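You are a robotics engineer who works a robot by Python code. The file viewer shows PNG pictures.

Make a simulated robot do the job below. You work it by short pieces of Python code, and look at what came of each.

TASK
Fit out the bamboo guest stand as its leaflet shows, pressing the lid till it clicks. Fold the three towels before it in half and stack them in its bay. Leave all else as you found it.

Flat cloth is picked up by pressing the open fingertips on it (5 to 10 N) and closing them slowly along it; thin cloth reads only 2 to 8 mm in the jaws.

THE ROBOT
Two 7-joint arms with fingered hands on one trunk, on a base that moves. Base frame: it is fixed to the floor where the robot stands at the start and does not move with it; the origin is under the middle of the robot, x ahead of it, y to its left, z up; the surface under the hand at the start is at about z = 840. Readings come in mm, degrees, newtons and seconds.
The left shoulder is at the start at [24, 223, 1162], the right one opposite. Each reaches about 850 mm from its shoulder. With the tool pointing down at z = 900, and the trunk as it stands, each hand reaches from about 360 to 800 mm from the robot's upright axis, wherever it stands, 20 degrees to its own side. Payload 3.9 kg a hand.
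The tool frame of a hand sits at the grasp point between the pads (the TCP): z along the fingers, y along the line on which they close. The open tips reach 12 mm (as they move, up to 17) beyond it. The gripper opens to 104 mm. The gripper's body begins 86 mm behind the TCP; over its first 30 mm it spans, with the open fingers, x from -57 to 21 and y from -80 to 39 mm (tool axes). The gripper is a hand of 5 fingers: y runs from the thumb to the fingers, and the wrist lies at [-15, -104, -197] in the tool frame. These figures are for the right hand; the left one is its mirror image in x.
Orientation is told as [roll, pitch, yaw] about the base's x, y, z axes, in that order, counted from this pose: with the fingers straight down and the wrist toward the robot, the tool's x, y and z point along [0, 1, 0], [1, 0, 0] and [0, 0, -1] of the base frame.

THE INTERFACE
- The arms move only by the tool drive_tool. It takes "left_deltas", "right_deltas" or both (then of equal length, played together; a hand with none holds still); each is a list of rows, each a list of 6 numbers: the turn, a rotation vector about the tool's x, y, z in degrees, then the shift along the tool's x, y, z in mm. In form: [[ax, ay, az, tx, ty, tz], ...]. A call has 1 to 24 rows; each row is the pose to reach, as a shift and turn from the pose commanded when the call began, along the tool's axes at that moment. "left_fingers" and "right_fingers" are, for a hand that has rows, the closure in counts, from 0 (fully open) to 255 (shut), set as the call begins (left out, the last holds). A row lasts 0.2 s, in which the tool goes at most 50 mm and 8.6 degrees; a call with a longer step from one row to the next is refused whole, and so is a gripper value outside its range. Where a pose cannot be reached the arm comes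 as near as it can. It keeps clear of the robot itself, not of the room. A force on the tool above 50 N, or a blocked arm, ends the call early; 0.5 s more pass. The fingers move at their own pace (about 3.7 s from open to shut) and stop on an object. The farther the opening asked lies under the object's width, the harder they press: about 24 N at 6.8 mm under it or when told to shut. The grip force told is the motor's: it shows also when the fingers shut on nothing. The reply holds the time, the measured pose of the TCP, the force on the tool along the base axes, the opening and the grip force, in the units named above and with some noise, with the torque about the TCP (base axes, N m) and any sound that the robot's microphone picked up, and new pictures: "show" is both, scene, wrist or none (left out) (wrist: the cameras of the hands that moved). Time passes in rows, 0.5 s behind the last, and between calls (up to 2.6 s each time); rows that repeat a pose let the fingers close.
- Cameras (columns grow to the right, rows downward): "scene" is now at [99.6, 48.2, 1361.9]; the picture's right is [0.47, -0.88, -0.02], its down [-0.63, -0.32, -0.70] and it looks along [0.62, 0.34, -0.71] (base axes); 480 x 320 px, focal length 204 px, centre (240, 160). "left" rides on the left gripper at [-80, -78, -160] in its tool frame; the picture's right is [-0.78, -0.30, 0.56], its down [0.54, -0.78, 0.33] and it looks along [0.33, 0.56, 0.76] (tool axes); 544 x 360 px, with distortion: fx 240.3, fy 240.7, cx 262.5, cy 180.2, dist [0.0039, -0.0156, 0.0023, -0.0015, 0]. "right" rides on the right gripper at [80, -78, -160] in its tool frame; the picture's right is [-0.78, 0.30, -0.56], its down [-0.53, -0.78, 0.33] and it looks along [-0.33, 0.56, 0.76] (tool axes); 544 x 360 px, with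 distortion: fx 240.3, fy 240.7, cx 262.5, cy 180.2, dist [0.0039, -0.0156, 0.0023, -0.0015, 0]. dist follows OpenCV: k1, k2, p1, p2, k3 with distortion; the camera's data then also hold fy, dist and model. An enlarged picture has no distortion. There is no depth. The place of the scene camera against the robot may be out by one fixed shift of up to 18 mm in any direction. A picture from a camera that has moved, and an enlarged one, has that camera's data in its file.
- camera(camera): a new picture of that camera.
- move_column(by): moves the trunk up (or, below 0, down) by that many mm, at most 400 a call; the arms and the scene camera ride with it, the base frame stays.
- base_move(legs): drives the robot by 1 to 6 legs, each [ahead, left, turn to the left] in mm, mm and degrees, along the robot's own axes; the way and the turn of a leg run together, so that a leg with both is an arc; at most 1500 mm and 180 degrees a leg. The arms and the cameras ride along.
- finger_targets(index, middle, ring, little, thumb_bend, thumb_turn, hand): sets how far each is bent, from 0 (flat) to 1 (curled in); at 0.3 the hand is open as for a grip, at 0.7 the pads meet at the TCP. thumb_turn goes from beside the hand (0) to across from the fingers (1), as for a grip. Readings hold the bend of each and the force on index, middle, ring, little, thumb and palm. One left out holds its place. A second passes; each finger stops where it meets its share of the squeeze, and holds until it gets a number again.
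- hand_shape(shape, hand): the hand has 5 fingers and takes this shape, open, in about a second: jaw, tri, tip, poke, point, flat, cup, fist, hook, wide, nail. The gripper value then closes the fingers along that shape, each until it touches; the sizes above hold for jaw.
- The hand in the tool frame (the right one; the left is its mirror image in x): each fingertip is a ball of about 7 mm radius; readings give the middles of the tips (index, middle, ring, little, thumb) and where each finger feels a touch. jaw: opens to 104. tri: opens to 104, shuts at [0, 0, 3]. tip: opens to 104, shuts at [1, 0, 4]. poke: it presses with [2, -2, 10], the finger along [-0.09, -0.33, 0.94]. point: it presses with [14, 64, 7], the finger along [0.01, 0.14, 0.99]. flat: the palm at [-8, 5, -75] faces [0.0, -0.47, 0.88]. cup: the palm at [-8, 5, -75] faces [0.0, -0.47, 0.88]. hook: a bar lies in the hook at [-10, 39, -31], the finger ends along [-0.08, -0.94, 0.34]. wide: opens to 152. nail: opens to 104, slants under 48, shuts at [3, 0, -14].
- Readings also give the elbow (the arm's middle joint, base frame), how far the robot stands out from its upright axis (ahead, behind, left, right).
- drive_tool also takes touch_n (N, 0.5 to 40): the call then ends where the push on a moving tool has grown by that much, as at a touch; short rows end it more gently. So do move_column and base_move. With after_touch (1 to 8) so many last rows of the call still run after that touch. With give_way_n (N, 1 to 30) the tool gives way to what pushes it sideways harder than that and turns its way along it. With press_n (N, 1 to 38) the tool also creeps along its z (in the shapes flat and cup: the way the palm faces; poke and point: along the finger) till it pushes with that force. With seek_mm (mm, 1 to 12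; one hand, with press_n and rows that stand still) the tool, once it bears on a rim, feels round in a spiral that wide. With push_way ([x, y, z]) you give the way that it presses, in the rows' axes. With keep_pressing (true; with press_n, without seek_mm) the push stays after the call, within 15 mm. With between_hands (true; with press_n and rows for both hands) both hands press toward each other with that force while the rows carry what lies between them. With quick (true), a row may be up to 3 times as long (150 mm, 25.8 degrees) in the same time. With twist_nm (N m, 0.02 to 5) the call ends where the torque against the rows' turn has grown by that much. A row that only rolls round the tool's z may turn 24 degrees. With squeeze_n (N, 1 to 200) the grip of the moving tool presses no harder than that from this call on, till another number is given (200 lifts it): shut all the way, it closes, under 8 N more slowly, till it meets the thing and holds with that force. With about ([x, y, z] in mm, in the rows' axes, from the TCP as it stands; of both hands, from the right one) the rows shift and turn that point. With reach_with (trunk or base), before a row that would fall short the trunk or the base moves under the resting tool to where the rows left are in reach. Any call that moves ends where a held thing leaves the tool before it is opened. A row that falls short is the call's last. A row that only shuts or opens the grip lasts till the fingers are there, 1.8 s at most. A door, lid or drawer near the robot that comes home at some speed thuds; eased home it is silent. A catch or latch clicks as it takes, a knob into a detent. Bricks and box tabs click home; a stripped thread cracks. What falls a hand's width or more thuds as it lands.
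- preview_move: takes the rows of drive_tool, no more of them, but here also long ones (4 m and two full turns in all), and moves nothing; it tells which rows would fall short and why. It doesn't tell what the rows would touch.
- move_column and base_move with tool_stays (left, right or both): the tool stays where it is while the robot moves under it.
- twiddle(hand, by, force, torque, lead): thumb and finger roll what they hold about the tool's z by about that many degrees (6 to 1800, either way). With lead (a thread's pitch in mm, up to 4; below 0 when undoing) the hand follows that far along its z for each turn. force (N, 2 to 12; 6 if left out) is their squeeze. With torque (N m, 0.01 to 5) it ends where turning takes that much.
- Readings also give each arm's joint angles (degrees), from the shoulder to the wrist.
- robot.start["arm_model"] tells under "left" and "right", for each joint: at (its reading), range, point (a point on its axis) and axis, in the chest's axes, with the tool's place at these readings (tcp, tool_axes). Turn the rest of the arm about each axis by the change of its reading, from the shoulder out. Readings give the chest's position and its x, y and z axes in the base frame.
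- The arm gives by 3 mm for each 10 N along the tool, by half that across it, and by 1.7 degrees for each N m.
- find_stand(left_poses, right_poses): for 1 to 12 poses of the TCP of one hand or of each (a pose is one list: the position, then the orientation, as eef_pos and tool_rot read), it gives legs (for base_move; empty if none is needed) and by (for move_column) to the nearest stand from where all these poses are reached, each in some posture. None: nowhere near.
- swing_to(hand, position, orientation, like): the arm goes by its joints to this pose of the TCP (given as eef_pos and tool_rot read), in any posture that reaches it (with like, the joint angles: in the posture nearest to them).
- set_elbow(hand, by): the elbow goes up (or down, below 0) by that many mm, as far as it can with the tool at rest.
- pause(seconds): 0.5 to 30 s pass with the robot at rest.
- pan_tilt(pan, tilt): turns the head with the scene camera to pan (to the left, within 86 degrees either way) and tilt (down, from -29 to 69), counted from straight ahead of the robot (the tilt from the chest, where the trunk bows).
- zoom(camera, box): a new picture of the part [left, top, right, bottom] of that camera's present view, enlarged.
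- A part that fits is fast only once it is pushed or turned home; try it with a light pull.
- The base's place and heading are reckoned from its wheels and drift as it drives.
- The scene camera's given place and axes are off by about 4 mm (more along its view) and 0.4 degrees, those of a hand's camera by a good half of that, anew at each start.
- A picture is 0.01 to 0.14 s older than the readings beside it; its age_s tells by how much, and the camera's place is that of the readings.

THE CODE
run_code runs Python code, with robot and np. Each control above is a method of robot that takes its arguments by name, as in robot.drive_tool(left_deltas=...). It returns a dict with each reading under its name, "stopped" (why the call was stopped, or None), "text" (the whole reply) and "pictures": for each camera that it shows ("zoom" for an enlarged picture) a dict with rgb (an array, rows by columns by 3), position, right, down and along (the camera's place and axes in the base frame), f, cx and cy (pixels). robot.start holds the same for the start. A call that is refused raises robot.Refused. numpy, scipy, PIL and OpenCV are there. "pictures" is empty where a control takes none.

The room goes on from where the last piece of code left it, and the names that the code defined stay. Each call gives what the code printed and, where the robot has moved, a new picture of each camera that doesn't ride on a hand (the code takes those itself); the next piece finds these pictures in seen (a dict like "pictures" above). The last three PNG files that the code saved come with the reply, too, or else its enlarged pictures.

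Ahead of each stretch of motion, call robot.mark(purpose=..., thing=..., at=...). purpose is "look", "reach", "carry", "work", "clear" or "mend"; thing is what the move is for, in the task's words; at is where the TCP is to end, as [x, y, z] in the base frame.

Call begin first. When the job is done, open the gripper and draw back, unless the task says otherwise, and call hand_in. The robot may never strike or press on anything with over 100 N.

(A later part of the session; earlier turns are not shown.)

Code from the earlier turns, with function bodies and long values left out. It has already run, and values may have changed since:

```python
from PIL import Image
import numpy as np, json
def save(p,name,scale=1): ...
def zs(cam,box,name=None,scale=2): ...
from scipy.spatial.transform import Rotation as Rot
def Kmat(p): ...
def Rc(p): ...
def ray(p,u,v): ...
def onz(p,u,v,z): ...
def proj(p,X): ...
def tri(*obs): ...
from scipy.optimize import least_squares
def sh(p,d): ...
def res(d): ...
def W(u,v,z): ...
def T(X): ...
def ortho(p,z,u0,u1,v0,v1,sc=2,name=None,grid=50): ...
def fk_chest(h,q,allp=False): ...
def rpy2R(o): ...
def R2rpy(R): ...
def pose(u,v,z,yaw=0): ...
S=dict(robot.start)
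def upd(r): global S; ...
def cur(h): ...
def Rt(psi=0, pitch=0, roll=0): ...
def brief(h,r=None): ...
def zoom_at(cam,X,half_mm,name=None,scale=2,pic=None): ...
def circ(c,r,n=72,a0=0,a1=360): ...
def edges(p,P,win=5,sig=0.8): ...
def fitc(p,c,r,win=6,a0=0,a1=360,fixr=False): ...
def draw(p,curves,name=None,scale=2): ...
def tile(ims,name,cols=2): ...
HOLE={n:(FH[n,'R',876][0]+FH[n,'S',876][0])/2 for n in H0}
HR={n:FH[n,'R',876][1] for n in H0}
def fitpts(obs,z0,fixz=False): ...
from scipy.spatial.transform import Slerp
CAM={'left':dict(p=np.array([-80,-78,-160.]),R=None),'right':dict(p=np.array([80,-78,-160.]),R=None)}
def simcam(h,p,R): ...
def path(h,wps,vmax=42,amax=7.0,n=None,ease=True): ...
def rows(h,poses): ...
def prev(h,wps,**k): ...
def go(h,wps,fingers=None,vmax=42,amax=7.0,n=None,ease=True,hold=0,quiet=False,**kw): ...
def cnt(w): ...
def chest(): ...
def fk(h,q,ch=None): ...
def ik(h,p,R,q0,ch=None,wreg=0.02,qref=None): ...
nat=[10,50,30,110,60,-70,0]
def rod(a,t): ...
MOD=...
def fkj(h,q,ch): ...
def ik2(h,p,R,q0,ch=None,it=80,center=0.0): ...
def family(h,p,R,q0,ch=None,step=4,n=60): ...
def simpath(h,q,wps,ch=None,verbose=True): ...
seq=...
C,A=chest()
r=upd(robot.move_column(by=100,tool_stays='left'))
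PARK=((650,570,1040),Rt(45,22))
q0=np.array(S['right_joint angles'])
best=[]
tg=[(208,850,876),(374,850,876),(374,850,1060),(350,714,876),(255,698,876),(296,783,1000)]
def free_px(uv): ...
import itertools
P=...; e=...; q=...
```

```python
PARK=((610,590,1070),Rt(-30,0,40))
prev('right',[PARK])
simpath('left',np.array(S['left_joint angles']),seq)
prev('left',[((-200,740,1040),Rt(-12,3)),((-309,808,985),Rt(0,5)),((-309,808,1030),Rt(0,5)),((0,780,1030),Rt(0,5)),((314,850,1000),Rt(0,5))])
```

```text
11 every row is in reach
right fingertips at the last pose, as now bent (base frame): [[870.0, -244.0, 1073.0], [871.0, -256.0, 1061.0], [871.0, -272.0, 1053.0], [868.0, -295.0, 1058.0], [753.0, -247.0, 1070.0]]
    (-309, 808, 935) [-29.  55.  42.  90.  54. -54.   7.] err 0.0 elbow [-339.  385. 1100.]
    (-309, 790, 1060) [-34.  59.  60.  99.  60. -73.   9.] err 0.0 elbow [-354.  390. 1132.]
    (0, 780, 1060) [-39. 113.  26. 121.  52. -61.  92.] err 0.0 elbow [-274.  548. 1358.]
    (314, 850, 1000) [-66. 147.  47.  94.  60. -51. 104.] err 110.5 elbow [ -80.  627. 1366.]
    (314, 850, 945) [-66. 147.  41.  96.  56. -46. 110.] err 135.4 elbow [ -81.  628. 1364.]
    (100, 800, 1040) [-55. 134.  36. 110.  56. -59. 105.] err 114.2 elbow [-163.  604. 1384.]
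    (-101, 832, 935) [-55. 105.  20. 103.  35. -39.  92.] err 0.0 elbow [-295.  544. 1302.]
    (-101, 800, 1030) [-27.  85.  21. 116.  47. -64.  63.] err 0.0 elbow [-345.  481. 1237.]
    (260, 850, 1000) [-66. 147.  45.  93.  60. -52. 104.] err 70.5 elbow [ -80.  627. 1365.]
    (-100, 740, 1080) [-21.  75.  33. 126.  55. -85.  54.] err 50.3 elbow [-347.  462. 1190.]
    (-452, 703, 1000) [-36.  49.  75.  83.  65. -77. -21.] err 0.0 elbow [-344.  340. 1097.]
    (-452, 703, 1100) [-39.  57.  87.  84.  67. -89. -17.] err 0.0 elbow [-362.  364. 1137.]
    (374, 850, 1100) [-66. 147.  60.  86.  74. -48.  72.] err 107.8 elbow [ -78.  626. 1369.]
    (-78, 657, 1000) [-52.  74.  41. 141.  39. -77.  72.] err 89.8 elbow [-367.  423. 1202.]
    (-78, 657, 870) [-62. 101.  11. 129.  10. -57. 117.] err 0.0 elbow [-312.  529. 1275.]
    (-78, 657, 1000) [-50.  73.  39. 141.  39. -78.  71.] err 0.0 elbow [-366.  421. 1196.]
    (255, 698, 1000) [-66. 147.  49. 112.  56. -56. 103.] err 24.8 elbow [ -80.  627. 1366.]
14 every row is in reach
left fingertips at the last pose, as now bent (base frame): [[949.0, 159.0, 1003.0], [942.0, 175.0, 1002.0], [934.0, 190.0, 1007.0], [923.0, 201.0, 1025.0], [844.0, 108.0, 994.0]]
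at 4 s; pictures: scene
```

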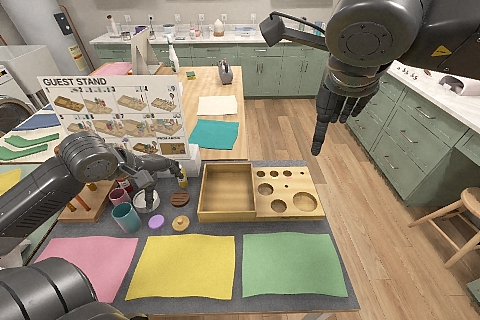

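```python
def go2(wl,wr,fl=None,fr=None,n=None,vmax=42,hold=0,**kw):
    N=n or max(len(path('left',wl,vmax)),len(path('right',wr,vmax)))
    a=path('left',wl,vmax,n=N); b=path('right',wr,vmax,n=N); assert len(a)==len(b)
    a+=[a[-1]]*hold; b+=[b[-1]]*hold
    k={}
    if fl is not None:k['left_fingers']=int(fl)
    if fr is not None:k['right_fingers']=int(fr)
    r=upd(robot.drive_tool(left_deltas=rows('left',a),right_deltas=rows('right',b),**k,**kw)); brief('left',r); brief('right',r)
    for l in r['text'].split('\n'):
        k=l.split(':')[0]
        if k not in robot.start and not k.startswith('at ') : print('  >',l)
    return r
def mark(purpose,thing,uvz): robot.mark(purpose=purpose,thing=thing,at=[round(float(x),1) for x in W(*uvz)])
mark('reach','red bottle',(-309,800,985))
r=go2([((-220,735,1030),Rt(-10,3)),((-309,800,985),Rt(0,5))],[PARK],fl=cnt(44))
print(S['left_fingertips'],S['left_joint angles'],T(S['left_elbow']),S['chest position'])
pl3=robot.camera(camera='left')['pictures']['left']; pr3=robot.camera(camera='right')['pictures']['right']
Image.fromarray(np.concatenate([pl3['rgb'],pr3['rgb']],1)).resize((1904,630),Image.LANCZOS).save('c.png')
ZL=zoom_at('left',W(-310,808,900),70,'a.png',2.5,pic=pl3)
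ZS=zoom_at('scene',W(-290,808,950),130,'b.png',2.5)
```

```text
left t 7.9 uvz [-308.1  799.1  986.7] rpy [-0.1 -5.1  0.1] F [-0.1 -0.2 -0.1] M [ 0.   -0.03  0.  ] w 44.9 ff 0.0 [0.0, 0.0, 0.0, 0.1, 0.0, 0.0] stop None
right t 7.9 uvz [ 611.1  590.3 1071.4] rpy [ 40.1   0.  -30. ] F [-0.2  0.   1.3] M [-0.17  0.07 -0.02] w 103.6 ff 0.1 [0.1, 0.0, 0.0, 0.1, 0.0, 0.0] stop None
  > left joints allow a turn about the tool's z of: [120.0, -170.0]
  > right joints allow a turn about the tool's z of: [130.0, -10.0]
[[-5.8, 29.6, 4.2], [11.6, 29.2, 4.0], [27.2, 29.4, 0.0], [41.7, 31.9, -12.3], [-0.2, -29.7, 2.8]] [-31.9, 55.8, 49.8, 95.4, 55.9, -62.2, 8.8] [-345.5  381.3 1112. ] [205.7, -14.4, 1263.3]
at 8 s; pictures: scene, c.png, a.png, b.png
```

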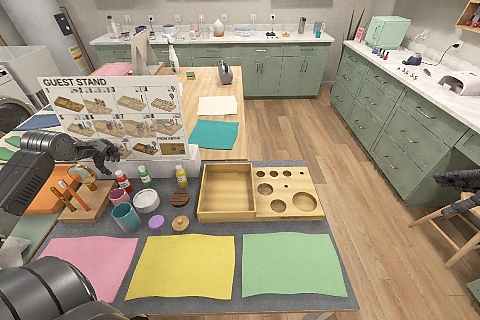

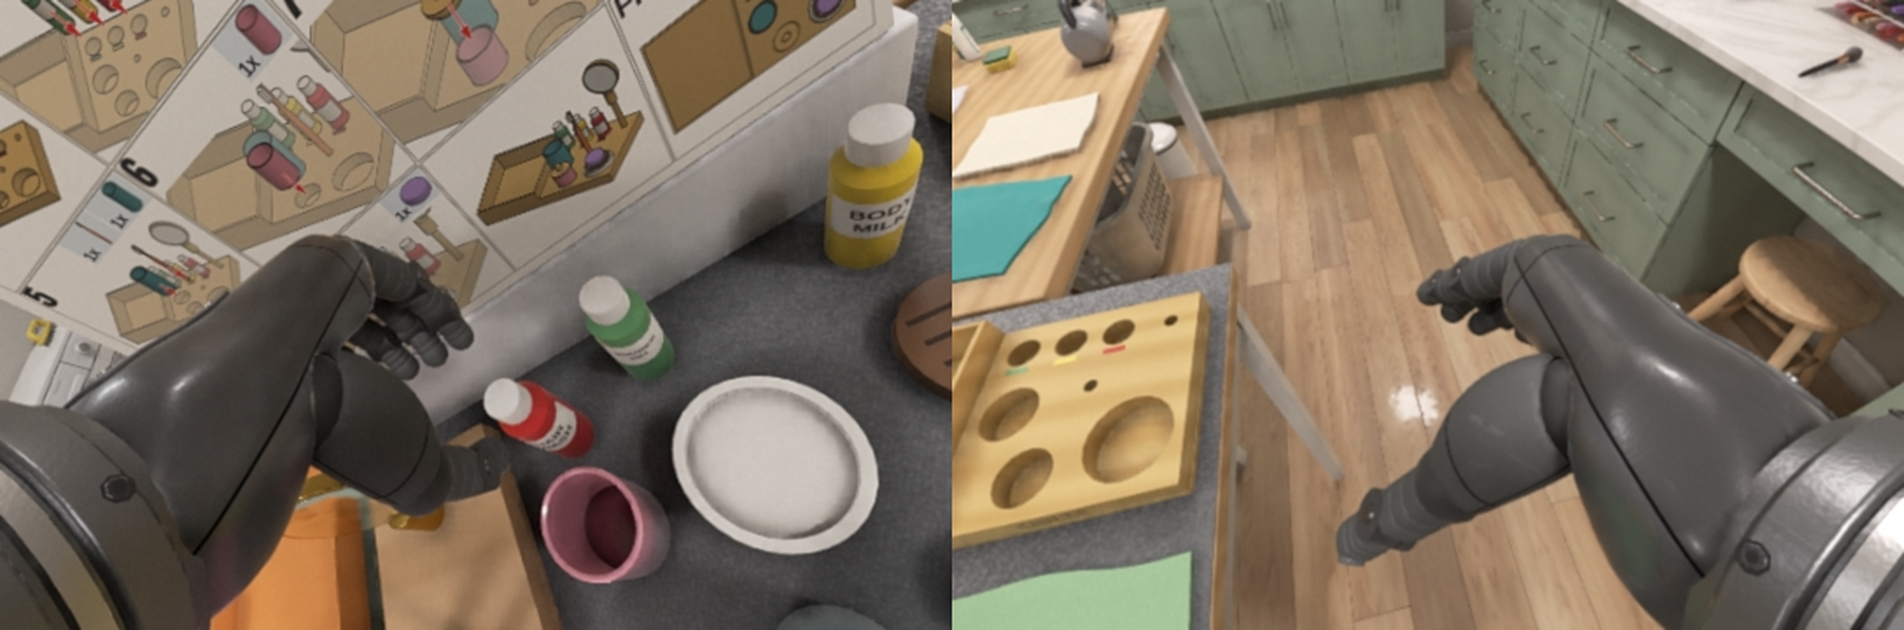

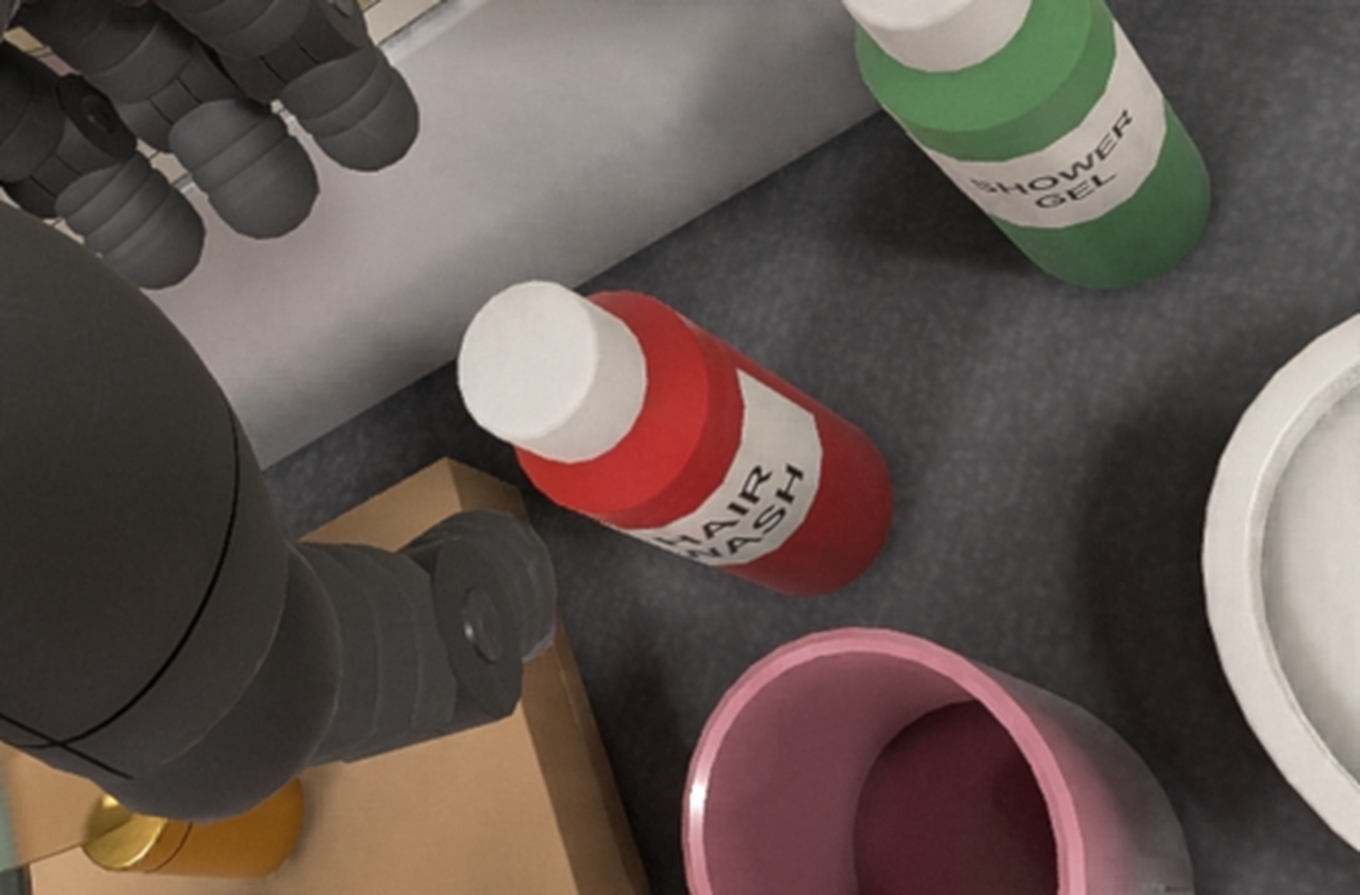

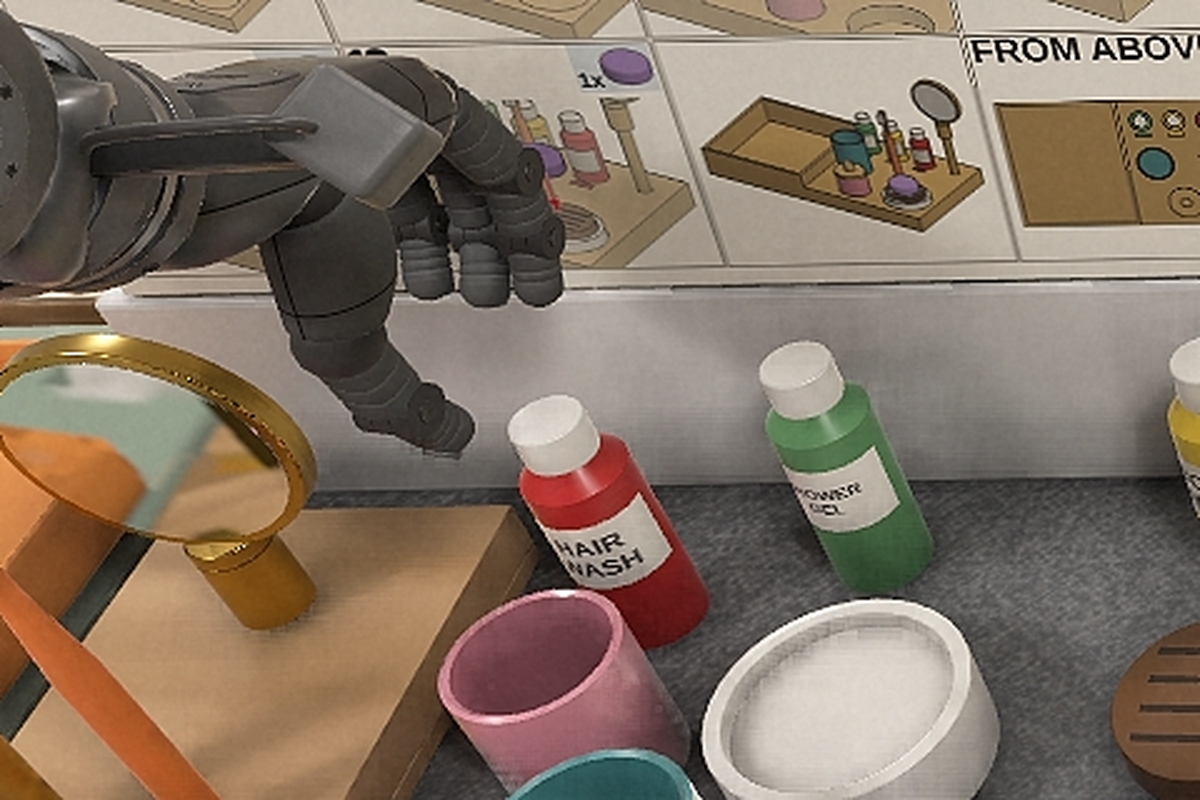

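```python
def tips(h):
    p,R=cur(h); return np.array([p+R@np.array(t) for t in S[h+'_fingertips']])
def ball(p,X,r=7,n=24):
    d=X-p['position']; d/=np.linalg.norm(d); a=np.cross(d,[0.1,0.2,1]); a/=np.linalg.norm(a); b=np.cross(d,a); t=np.linspace(0,2*np.pi,n,endpoint=False)
    return X+r*(np.cos(t)[:,None]*a+np.sin(t)[:,None]*b)
print('redcap',T(tri((ZL,528/2.5,362/2.5),(ZS,548/2.5,418/2.5))[0]),tri((ZL,528/2.5,362/2.5),(ZS,548/2.5,418/2.5))[1])
ZL2=zs('left',[270,130,520,345],'b.png',2.5)
print('red base L',fitpts([(ZL,2.5,[(872,440),(892,500),(880,550),(845,585),(800,596),(760,588)])],840,True))
print('red base S',fitpts([(ZS,2.5,[(709,595),(700,622),(680,638),(650,648)])],840,True))
print('green base L',fitpts([(ZL,2.5,[(1205,165),(1209,215),(1185,255),(1140,283),(1100,288),(1055,275)])],840,True))
print('green base S',fitpts([(ZS,2.5,[(933,548),(920,575),(890,590),(860,592),(843,582)])],840,True))
for z in (932,936,940):
  print(z,fitpts([(ZL,2.5,[(458,370),(480,310),(535,281),(580,298),(600,350),(575,415),(520,443),(478,425)])],z,True),fitpts([(ZS,2.5,[(508,428),(525,402),(560,394),(585,410),(570,435),(535,445)])],z,True))
tile([draw(p,[ball(p,x) for x in tips('left')]+[circ((-310,808,840),16),circ((-310,808,936),11)],scale=1.7) for p in (ZL,ZS)],'a.png')
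```

```text
redcap [-314.1  814.   936.3] [0.6, 0.6]
red base L (array([-312.6,  813.9,  840. ,   17.5]), np.float64(0.2))
red base S (array([-311.1,  809.3, -356.8,   16.2]), np.float64(0.0))
green base L (array([-238.2,  836.9,  840. ,   16.8]), np.float64(0.1))
green base S (array([-238. ,  833. ,  840.6,   16.5]), np.float64(0.3))
932 (array([-315.5,  817.1,  932.1,   12.1]), np.float64(0.1)) (array([-318.3,  817.3,  932. ,   12.3]), np.float64(1.0))
936 (array([-313.8,  814.9, 2216.1,   11.8]), np.float64(0.1)) (array([-315.1,  813.4,  936. ,   12.2]), np.float64(1.0))
940 (array([-312.1,  812.8,  940. ,   11.6]), np.float64(0.1)) (array([-311.9,  809.5,  939.5,   12.1]), np.float64(1.0))
at 8 s; pictures: b.png, a.png
```

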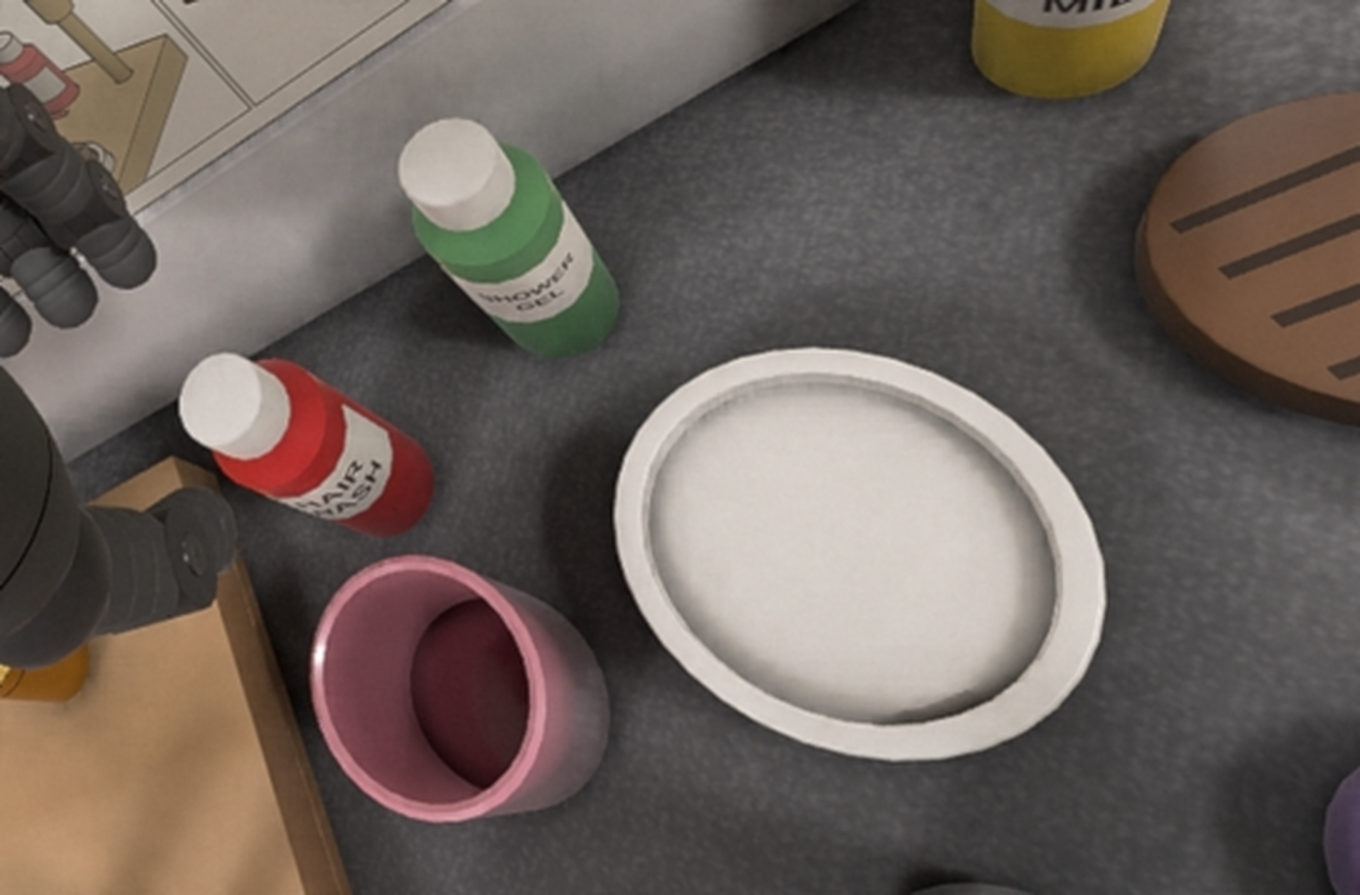

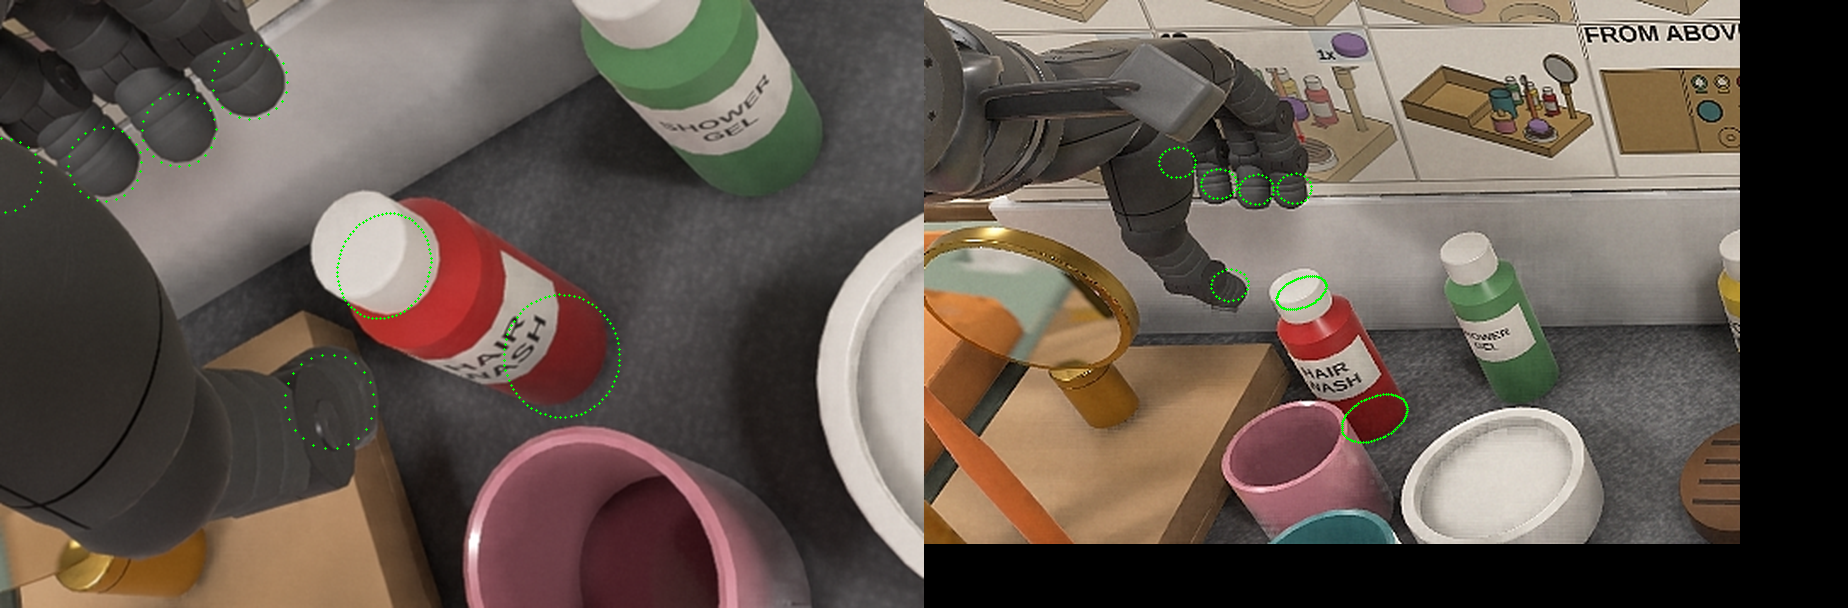

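```python
def ontool(pic,u,v,axis,val,h='left'):
    p,R=cur(h); o,d=ray(pic,u,v); o=R.T@(o-p); d=R.T@d; return o+d*(val-o[axis])/d[axis]
for n,uv in dict(PIP=(527,170),DIP=(545,237),MCP=(432,85),thumbIP=(428,410),thumbback=(352,410)).items(): print(n,ontool(ZS,uv[0]/2.5,uv[1]/2.5,0,-13 if n[0]!='t' else -6))
for z in (920,923,926): print(z,fitpts([(ZL,2.5,[(630,330),(647,375),(635,420),(605,452),(570,463),(535,455)])],z,True)[0][[0,1,3]])
print('leaflet bottom',T(tri((ZL2,137/2.5,215/2.5),(ZS,690/2.5,285/2.5))[0]))
print('box foot',T(onz(ZL2,700/2.5,83/2.5,840)),T(onz(ZL2,100/2.5,445/2.5,840)))
print('green cap',fitpts([(ZL2,2.5,[(398,170),(415,133),(452,118),(490,135),(500,165),(475,198),(440,206),(410,195)])],939,True))
```

```text
PIP [-13.   40.3 -33.7]
DIP [-13.   31.  -13.1]
MCP [-13.   25.8 -83.2]
thumbIP [ -6.  -40.1 -14.5]
thumbback [ -6.  -61.1 -40.7]
920 [-314.6  816.1   12.1]
923 [-313.4  814.6   11.9]
926 [-312.2  813.1   11.7]
leaflet bottom [-349.1  949.5  863.1]
box foot [-168.1  877.9  840. ] [-409.   874.8  840. ]
green cap (array([-238.1,  837.2,  939. ,   11.7]), np.float64(0.7))
at 8 s; pictures: none, as the robot has not moved
```

```python
mark('reach','red bottle',(-310,812,935.5))
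Rb=Rt(0,2)
r=go('left',[((-310,811.5,962),Rb),((-310,812,935.5),Rb)],fingers=cnt(38),vmax=20)
r=go('left',[((-310,812,935.5),Rb)],fingers=255,squeeze_n=12)
print(S['left_fingertips'])
ZL=zoom_at('left',W(-310,808,900),60,'a.png',2)
```

```text
left t 9.0 uvz [-309.8  812.1  936. ] rpy [ 0.3 -2.1  0.1] F [-0.1 -0.2  0.1] M [-0.01 -0.01  0.  ] w 37.8 ff 0.0 [0.0, 0.1, 0.1, 0.1, 0.0, 0.0] stop None
  > left joints allow a turn about the tool's z of: [90.0, -110.0]
left t 9.7 uvz [-310.2  811.8  935.3] rpy [-0.3 -2.1  0.1] F [0.3 0.1 0.2] M [0.01 0.03 0.03] w 24.4 ff 0.0 [0.0, 0.1, 0.0, 0.0, 0.1, 0.0] stop None
  > left joints allow a turn about the tool's z of: [90.0, -110.0]
[[-6.0, 19.9, 3.9], [11.2, 16.7, 4.5], [26.9, 17.8, 0.3], [43.2, 19.5, -12.7], [0.2, -19.1, 2.9]]
at 10 s; pictures: scene, a.png
```

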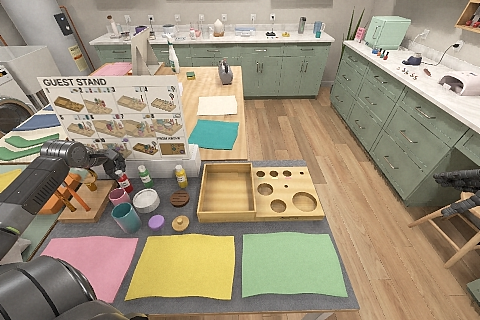

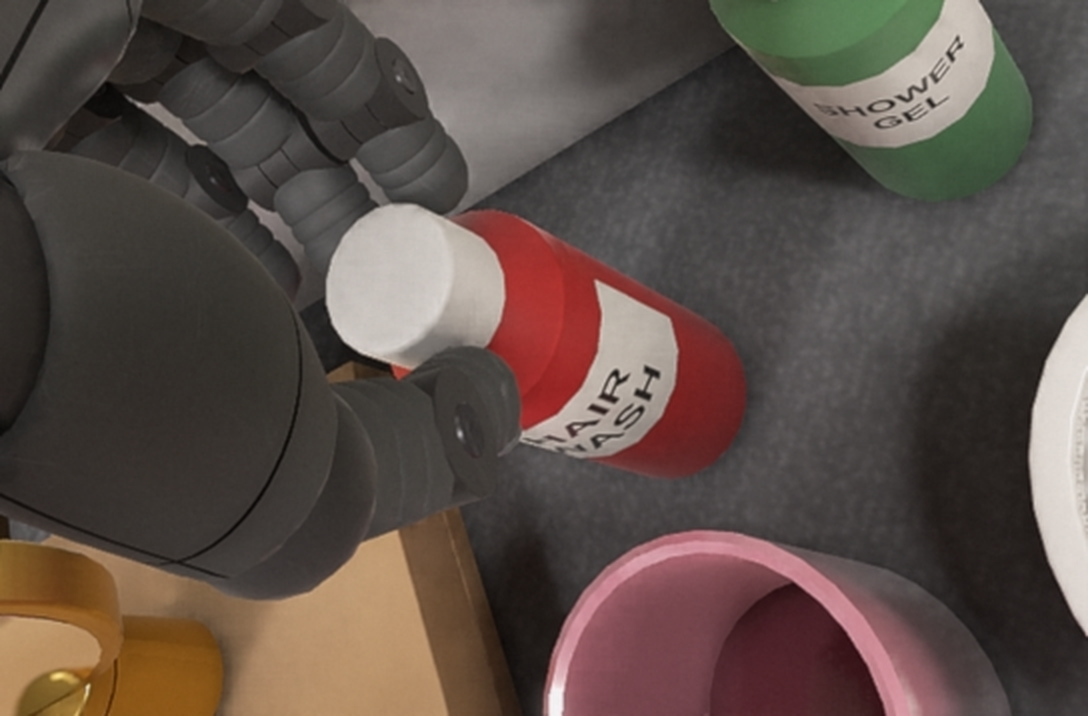

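```python
r=robot.camera(camera='left'); print(r.keys()); print(r['text'][:900])
for i in range(5):
    r=robot.camera(camera='left'); p=r['pictures']['left']; print(r.get('left_eef_pos'),r.get('left_tool_rot'),p['position'],np.array2string(p['along'],precision=4))
ZL=zoom_at('left',W(-310,808,900),60,'a.png',2)
```

```text
dict_keys(['stopped', 'text', 'taken', 'pictures'])
taken
None None [ 525.6  554.4 1091.4] [ 0.3489  0.573  -0.7416]
None None [ 525.6  554.4 1091.4] [ 0.3489  0.573  -0.7416]
None None [ 525.6  554.4 1091.4] [ 0.3489  0.573  -0.7416]
None None [ 525.6  554.4 1091.4] [ 0.3489  0.573  -0.7416]
None None [ 525.6  554.4 1091.4] [ 0.3489  0.573  -0.7416]
at 10 s; pictures: a.png
```

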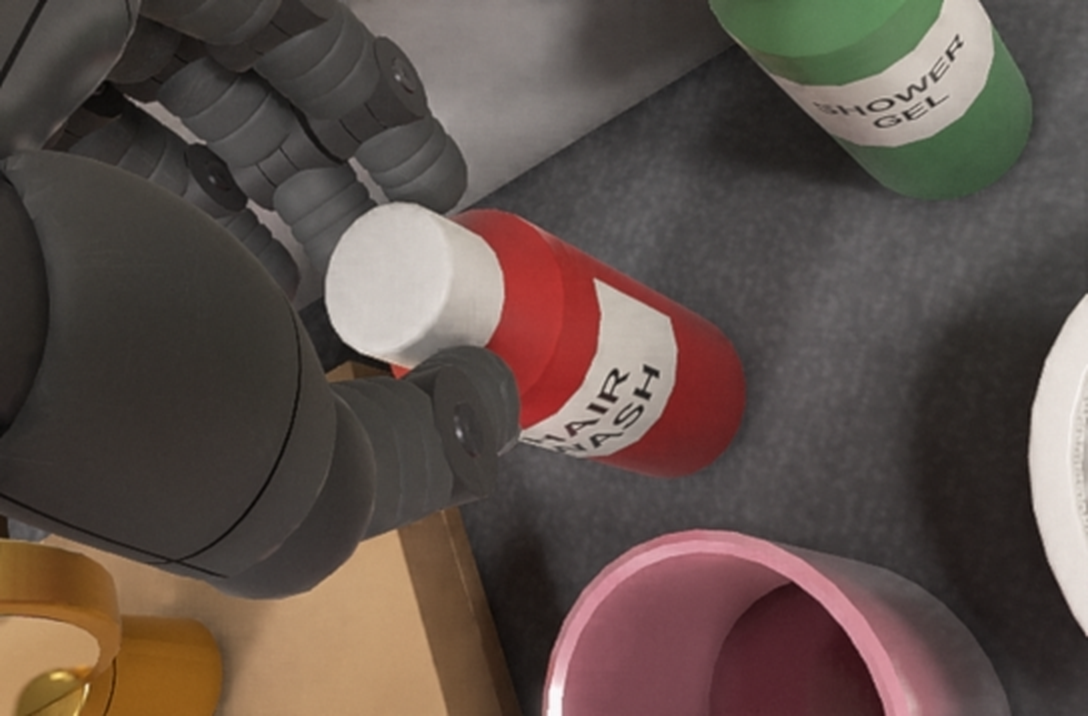

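```python
def orth(A):
    U,_,Vt=np.linalg.svd(A); return U@Vt
MLOG={'left':[],'right':[]}
def told(h): return np.array(S[h+'_eef_pos'],float), rpy2R(S[h+'_tool_rot'])
def campose(h):
    pic=robot.camera(camera=h)['pictures'][h]; return pic
def logmount(h):
    pic=campose(h); p,R=told(h); MLOG[h].append((R.T@(pic['position']-p),Rc(pic)@R))
    return pic
CAM['left']['p']=np.array([-80,-78,-160.]); CAM['right']['p']=np.array([80,-78,-160.])
CAM['left']['R']=orth(np.array([[-0.776,-0.295,0.558],[0.535,-0.7765,0.333],[0.335,0.5565,0.76]])); CAM['right']['R']=orth(np.array([[-0.776,0.295,-0.558],[-0.535,-0.7765,0.333],[-0.335,0.5565,0.76]]))
def toolfrom(h,pic):
    R=orth(Rc(pic).T@CAM[h]['R']); return pic['position']-R@CAM[h]['p'],R
CMD={}
def sync(h): CMD[h]=toolfrom(h,campose(h))
def cur(h): return CMD[h]
def brief(h,r=None):
    r=r or S
    p,R=told(h); e=R2rpy(Rot.from_euler('z',-29,degrees=True).as_matrix()@R)
    print(h,'t',S['time_s'],'uvz',T(p),'rpy',e,'F',T(S[h+'_force']),'M',np.array2string(np.array(S[h+'_torque']),precision=2),'w',S[h+'_grip_width'],'ff',S[h+'_finger_force'],S[h+'_finger forces'],'stop',r.get('stopped'))
def extra(r):
    for l in r['text'].split('\n'):
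        k=l.split(':')[0]
        if k not in robot.start and not k.startswith('at ') and 'joints allow' not in k: print('  >',l)
def play(h,ps_,fingers=None,quiet=False,**kw):
    assert len(ps_)<=24,len(ps_)
    a={h+'_deltas':rows(h,ps_)}
    if fingers is not None: a[h+'_fingers']=int(fingers)
    r=upd(robot.drive_tool(**a,**kw)); pic=logmount(h); m=toolfrom(h,pic)
    if r['stopped'] or any(k in kw for k in('press_n','give_way_n','seek_mm')) or np.linalg.norm(m[0]-ps_[-1][0])>12: CMD[h]=m
    else: CMD[h]=ps_[-1]
    if not quiet: brief(h,r); print('   cam-derived',T(m[0]),'cmd',T(CMD[h][0]))
    extra(r); return r
def go(h,wps,fingers=None,vmax=42,amax=7.0,n=None,ease=True,hold=0,quiet=False,**kw):
    ps_=path(h,wps,vmax,amax,n,ease); ps_+= [ps_[-1]]*hold
    return play(h,ps_,fingers,quiet,**kw)
def grip(h,f,n=1,**kw):
    r=upd(robot.drive_tool(**{h+'_deltas':[[0]*6]*n,h+'_fingers':int(f)},**kw)); logmount(h); brief(h,r); extra(r); print('   tips',S[h+'_fingertips']); return r
def tips(h):
    p,R=toolfrom(h,campose(h)); return np.array([p+R@np.array(t) for t in S[h+'_fingertips']])
sync('left'); sync('right'); print(T(CMD['left'][0]),T(CMD['right'][0]))
r=grip('left',255,squeeze_n=12)
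ZL=zoom_at('left',W(-310,808,900),60,'a.png',2)
```

```text
[-309.3  812.   933.9] [ 610.9  590.7 1070.3]
left t 10.6 uvz [-310.   812.2  935.1] rpy [-0.2 -2.1  0.1] F [ 0.  -0.4  0.2] M [ 0.   -0.04  0.01] w 16.5 ff 8.6 [4.2, 3.2, 0.0, 0.0, 7.6, 0.0] stop None
  > left_mean force: [-0.18, -0.08, 0.3]
  > left_touch: [[-3.6, 11.8, 4.3], [7.2, 9.9, 4.3], -, -, [0.0, -9.8, 3.1]]
  > right_mean force: [-0.21, 0.09, 1.39]
   tips [[-6.4, 16.3, 3.7], [10.2, 14.8, 4.3], [27.2, 9.6, 0.6], [42.5, 11.2, -11.5], [0.0, -14.6, 2.2]]
at 11 s; pictures: scene, a.png
```

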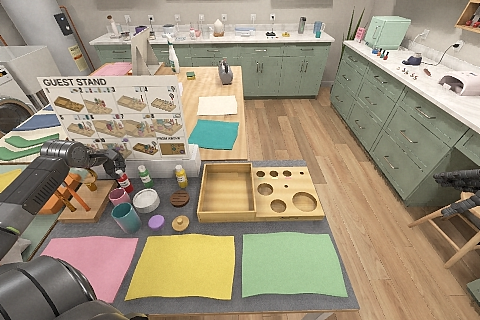

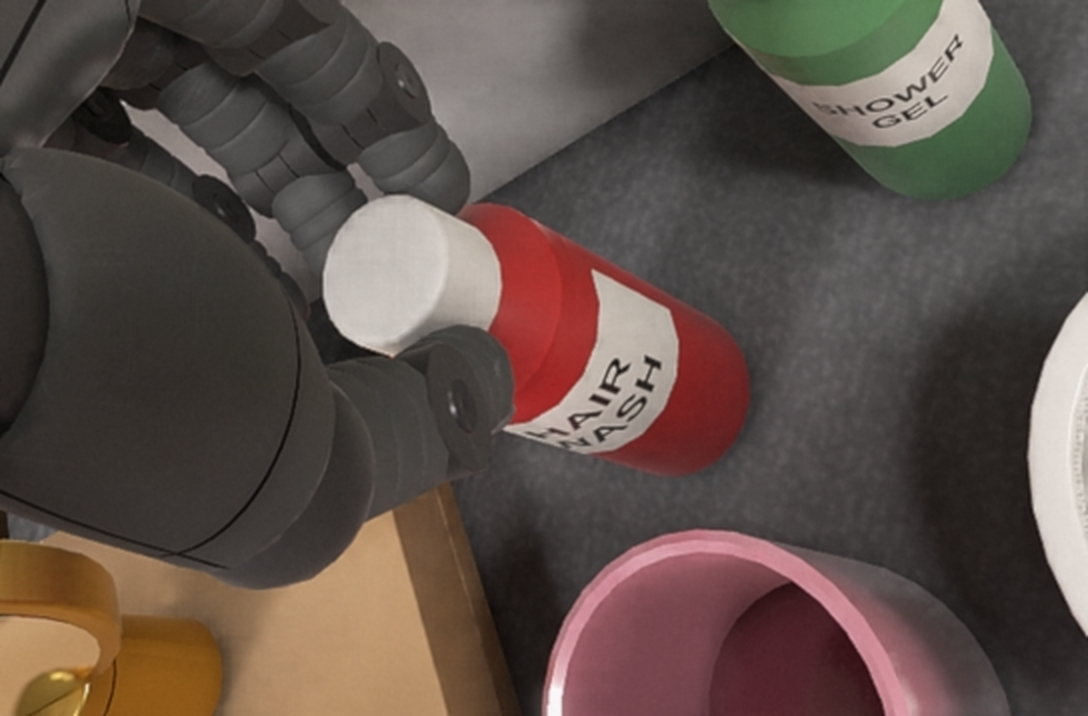

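```python
def refit_mount(h):
    L=MLOG[h]; CAM[h]['p']=np.mean([a for a,b in L],0); CAM[h]['R']=orth(np.mean([b for a,b in L],0))
MLOG['left'].append((np.array([-80.8,-77.9,-159.]),CAM['left']['R'])); refit_mount('left'); print(CAM['left']['p']); sync('left'); print(T(CMD['left'][0]))
wp=[((-310,808,1000),Rb),((-280,790,1045),Rb),((-100,780,1050),Rb),((150,805,1040),Rb),((300,846,1005),Rb),((316.5,850,984),Rb)]
prev('left',wp)
mark('carry','red bottle',wp[-1][0])
r=go('left',wp)
print(S['left_joint angles'],T(S['left_elbow']))
def views(X,hl=45,hs=55,hr=55):
    X=W(*X); return zoom_at('left',X,hl),zoom_at('scene',X,hs),zoom_at('right',X,hr)
V=views((314,850,895),55,70,70); tile([draw(p,[],scale=1.7) for p in V],'a.png')
```

```text
[ -80.6  -78.  -159. ]
[-310.1  812.1  935. ]
19 every row is in reach
left fingertips at the last pose, as now bent (base frame): [[911.0, 136.0, 979.0], [901.0, 150.0, 979.0], [890.0, 162.0, 983.0], [883.0, 177.0, 995.0], [881.0, 127.0, 979.0]]
left t 16.3 uvz [315.9 847.4 982.4] rpy [-0.  -1.7 -0.3] F [-0.3 -0.1 -0.9] M [-0.01 -0.05 -0.01] w 13.6 ff 8.4 [3.9, 4.2, 0.0, 0.0, 7.5, 0.1] stop None
   cam-derived [316.  847.2 982.3] cmd [316.5 850.  984. ]
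  > left_touch: [[-3.4, 10.9, 4.0], [8.2, 9.3, 4.1], -, -, [0.1, -9.8, 3.6]]
[61.1, 10.8, -47.7, 62.2, 12.6, -85.1, 60.9] [  37.7  591.9 1119. ]
at 16 s; pictures: scene, a.png
```

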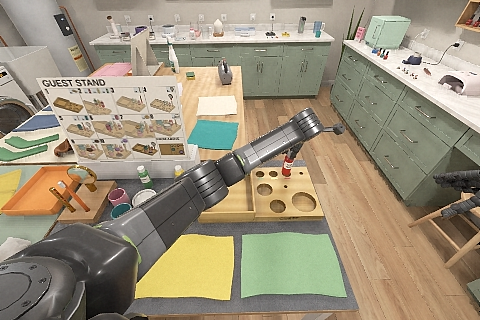

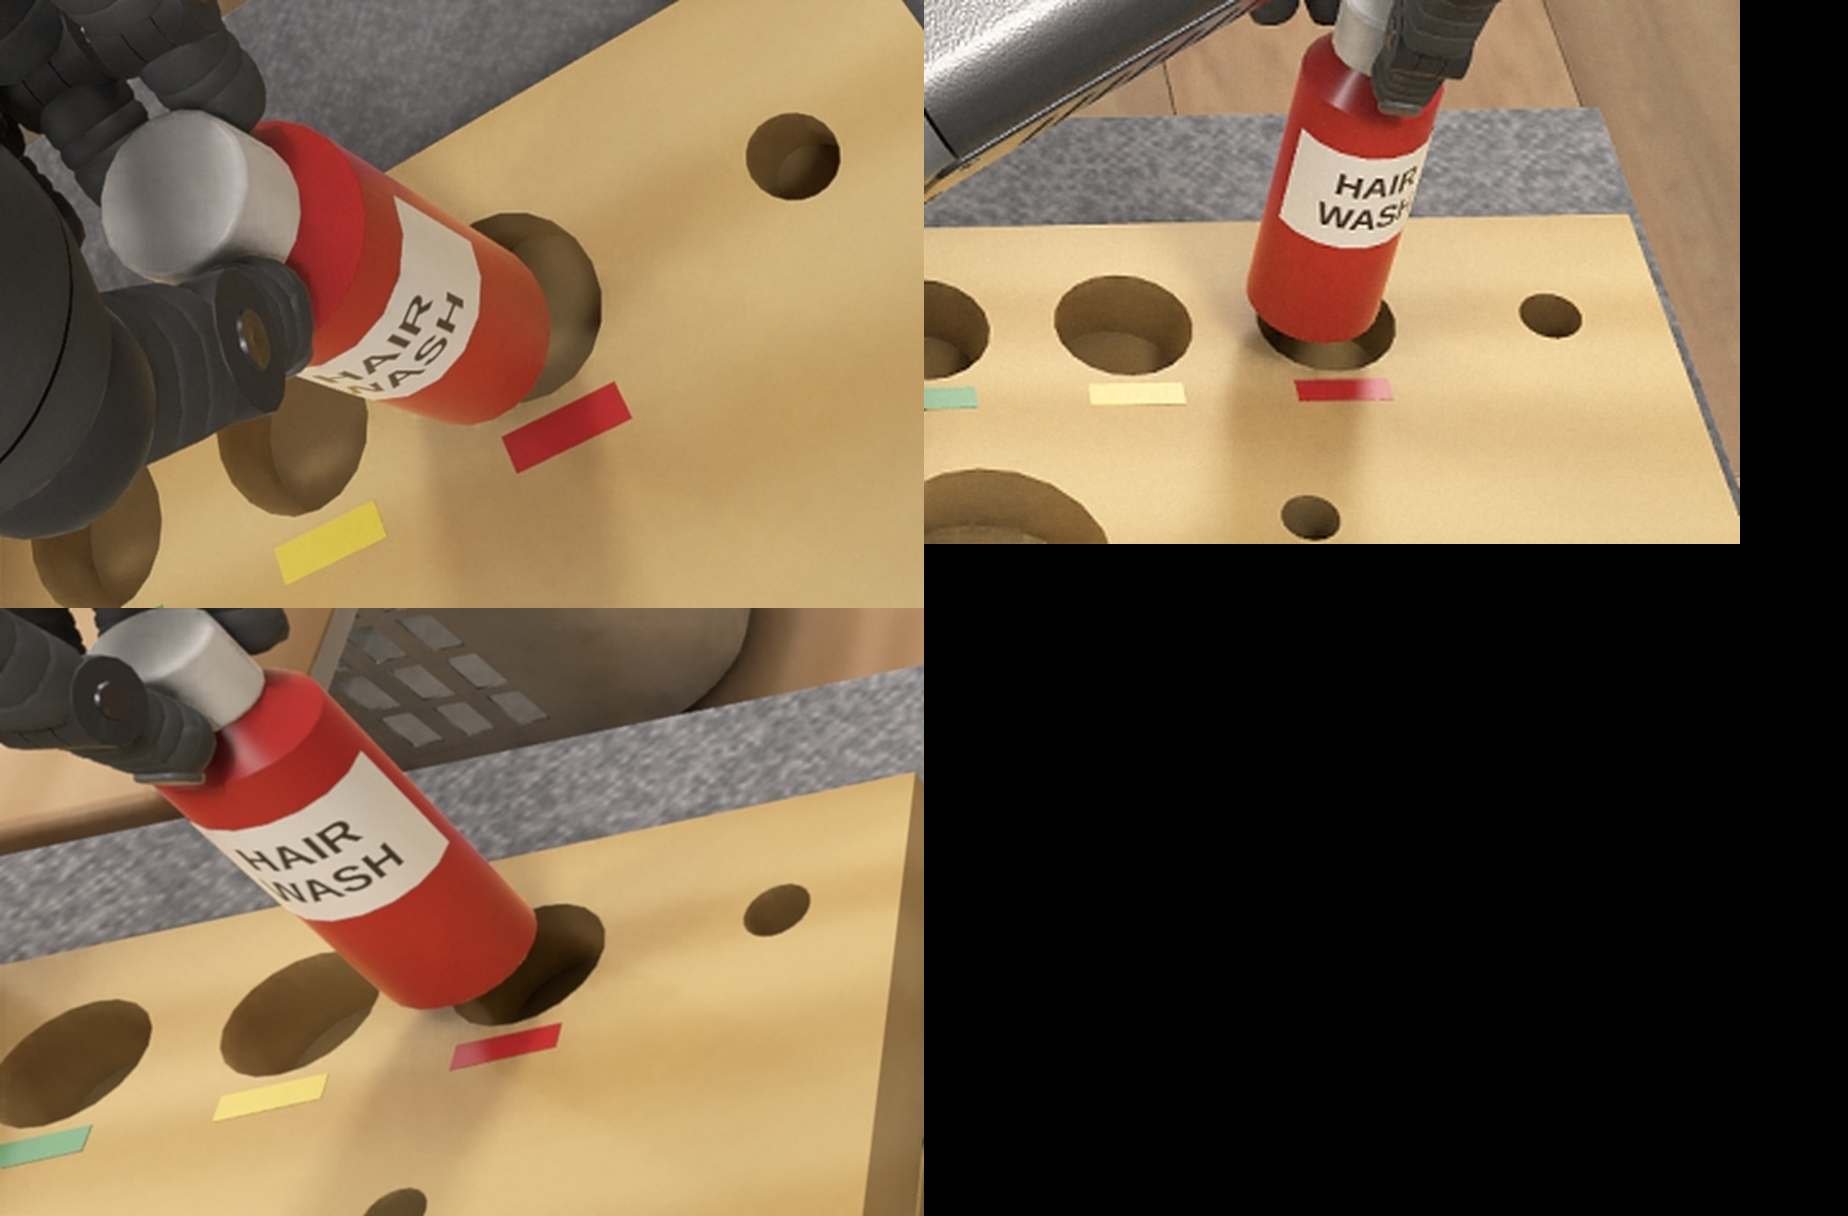

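```python
def register(p,names,win=9,verbose=True):
    ds=[]
    for n in names:
        try:
            P=proj(p,circ(HOLE[n],HR[n])); H_,W_=p['rgb'].shape[:2]
            if ((P[:,0]>0)&(P[:,0]<W_)&(P[:,1]>0)&(P[:,1]<H_)).mean()<0.6: continue
            k=p['f']/np.linalg.norm(W(*HOLE[n])-p['position'])
            c,rr,e=fitc(p,HOLE[n],HR[n],max(6,5*k))
            c,rr,e=fitc(p,c,HR[n],max(4,1.5*k))
            ok=abs(rr-HR[n])<0.6 and e<0.25
            if verbose: print('    ',n,(c-HOLE[n])[:2],round(rr-HR[n],1),round(e,2),ok)
            if ok: ds.append(c-HOLE[n])
        except Exception as ex: pass
    d=np.mean(ds,0) if ds else np.zeros(3)
    return sh(p,-W(*d)),d
def arc(p,c,r,half=70,n=36,far=False):
    d=T(p['position'])-np.array(c); a=np.degrees(np.arctan2(d[1],d[0]))+(180 if far else 0); return circ(c,r,n,a-half,a+half)
def pxres(p,c,r,E):
    C_=proj(p,circ(c,r,360)); D=E[:,None,:2]-C_[None]; i=np.argmin((D**2).sum(2),1); t=C_[(i+1)%360]-C_[i-1]; t/=np.linalg.norm(t,axis=1)[:,None]
    d=E[:,:2]-C_[i]; k=p['f']/((W(*c)-p['position'])@p['along'])
    return (d[:,0]*t[:,1]-d[:,1]*t[:,0])/k
def fit_end(V,c0,r,wins=(3,1.5,1),half=70,freer=False,name='a.png',far=False,more=[]):
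    c=np.array(c0,float)
    for w in wins:
        Es=[edges(p,arc(p,c,r,half,far=far),max(2.5,w*p['f']/np.linalg.norm(W(*c)-p['position']))) for p in V]
        f=least_squares(lambda x:np.concatenate([pxres(p,x[:3],x[3] if freer else r,E) for p,E in zip(V,Es) if len(E)]),[*c,r],loss='cauchy',f_scale=0.3,x_scale=1,diff_step=None,bounds=([*(c-15),r-3],[*(c+15),r+3]))
        c=f.x[:3]; r=f.x[3] if freer else r
    print('end',c,'r',round(r,2),'res',[round(float(np.median(np.abs(pxres(p,c,r,E)))),2) for p,E in zip(V,Es) if len(E)])
    if name: tile([draw(p,[arc(p,c,r,half,far=far)]+more,scale=1.7) for p in V],name)
    return c,r
def fit_manual(V,L,r,c0,s=1.7,freer=False):
    offs=[(0,0),(924,0),(0,608),(924,608)]
    Es=[(np.array(l,float)-o)/s if len(l) else [] for l,o in zip(L,offs)]
    f=least_squares(lambda x:np.concatenate([pxres(p,x[:3],x[3] if freer else r,E) for p,E in zip(V,Es) if len(E)]),[*c0,r],bounds=([*(np.array(c0)-25),r-3],[*(np.array(c0)+25),r+3]))
    print('manual',f.x,np.abs(f.fun).max().round(2)); return f.x[:3]
VR=[register(p,['post','yellow','brush'])[0] for p in V]
c=fit_manual(VR,[[(548,310),(545,365),(520,405),(475,424)],[(1248,295),(1270,330),(1320,343),(1375,320)],[(536,925),(515,970),(470,1000),(420,1008)]],16.3,(313,846,886))
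c,r_=fit_end(VR,c,16.3,wins=(1,0.7),freer=True,more=[circ(HOLE['red'],HR['red'])]); print(HOLE['red'],HOLE['red']-c)
```

```text
post [1.4 1.1] 0.2 0.03 True
     yellow [2.6 1.5] -0.2 0.11 True
     post [0.8 0.5] 0.3 0.06 True
     yellow [0.8 0.1] 0.2 0.06 True
     brush [0.9 0.1] 0.3 0.05 True
     post [ 1.4 -2.3] 0.2 0.02 True
     yellow [ 1.6 -1.9] -0.0 0.09 True
manual [308.5 846.3 889.   16.3] 0.64
end [308.7 846.5 889.4] r 16.58 res [0.09, 0.14, 0.19]
[314.5 850.4 876. ] [  5.8   3.9 -13.4]
at 16 s; pictures: a.png
```

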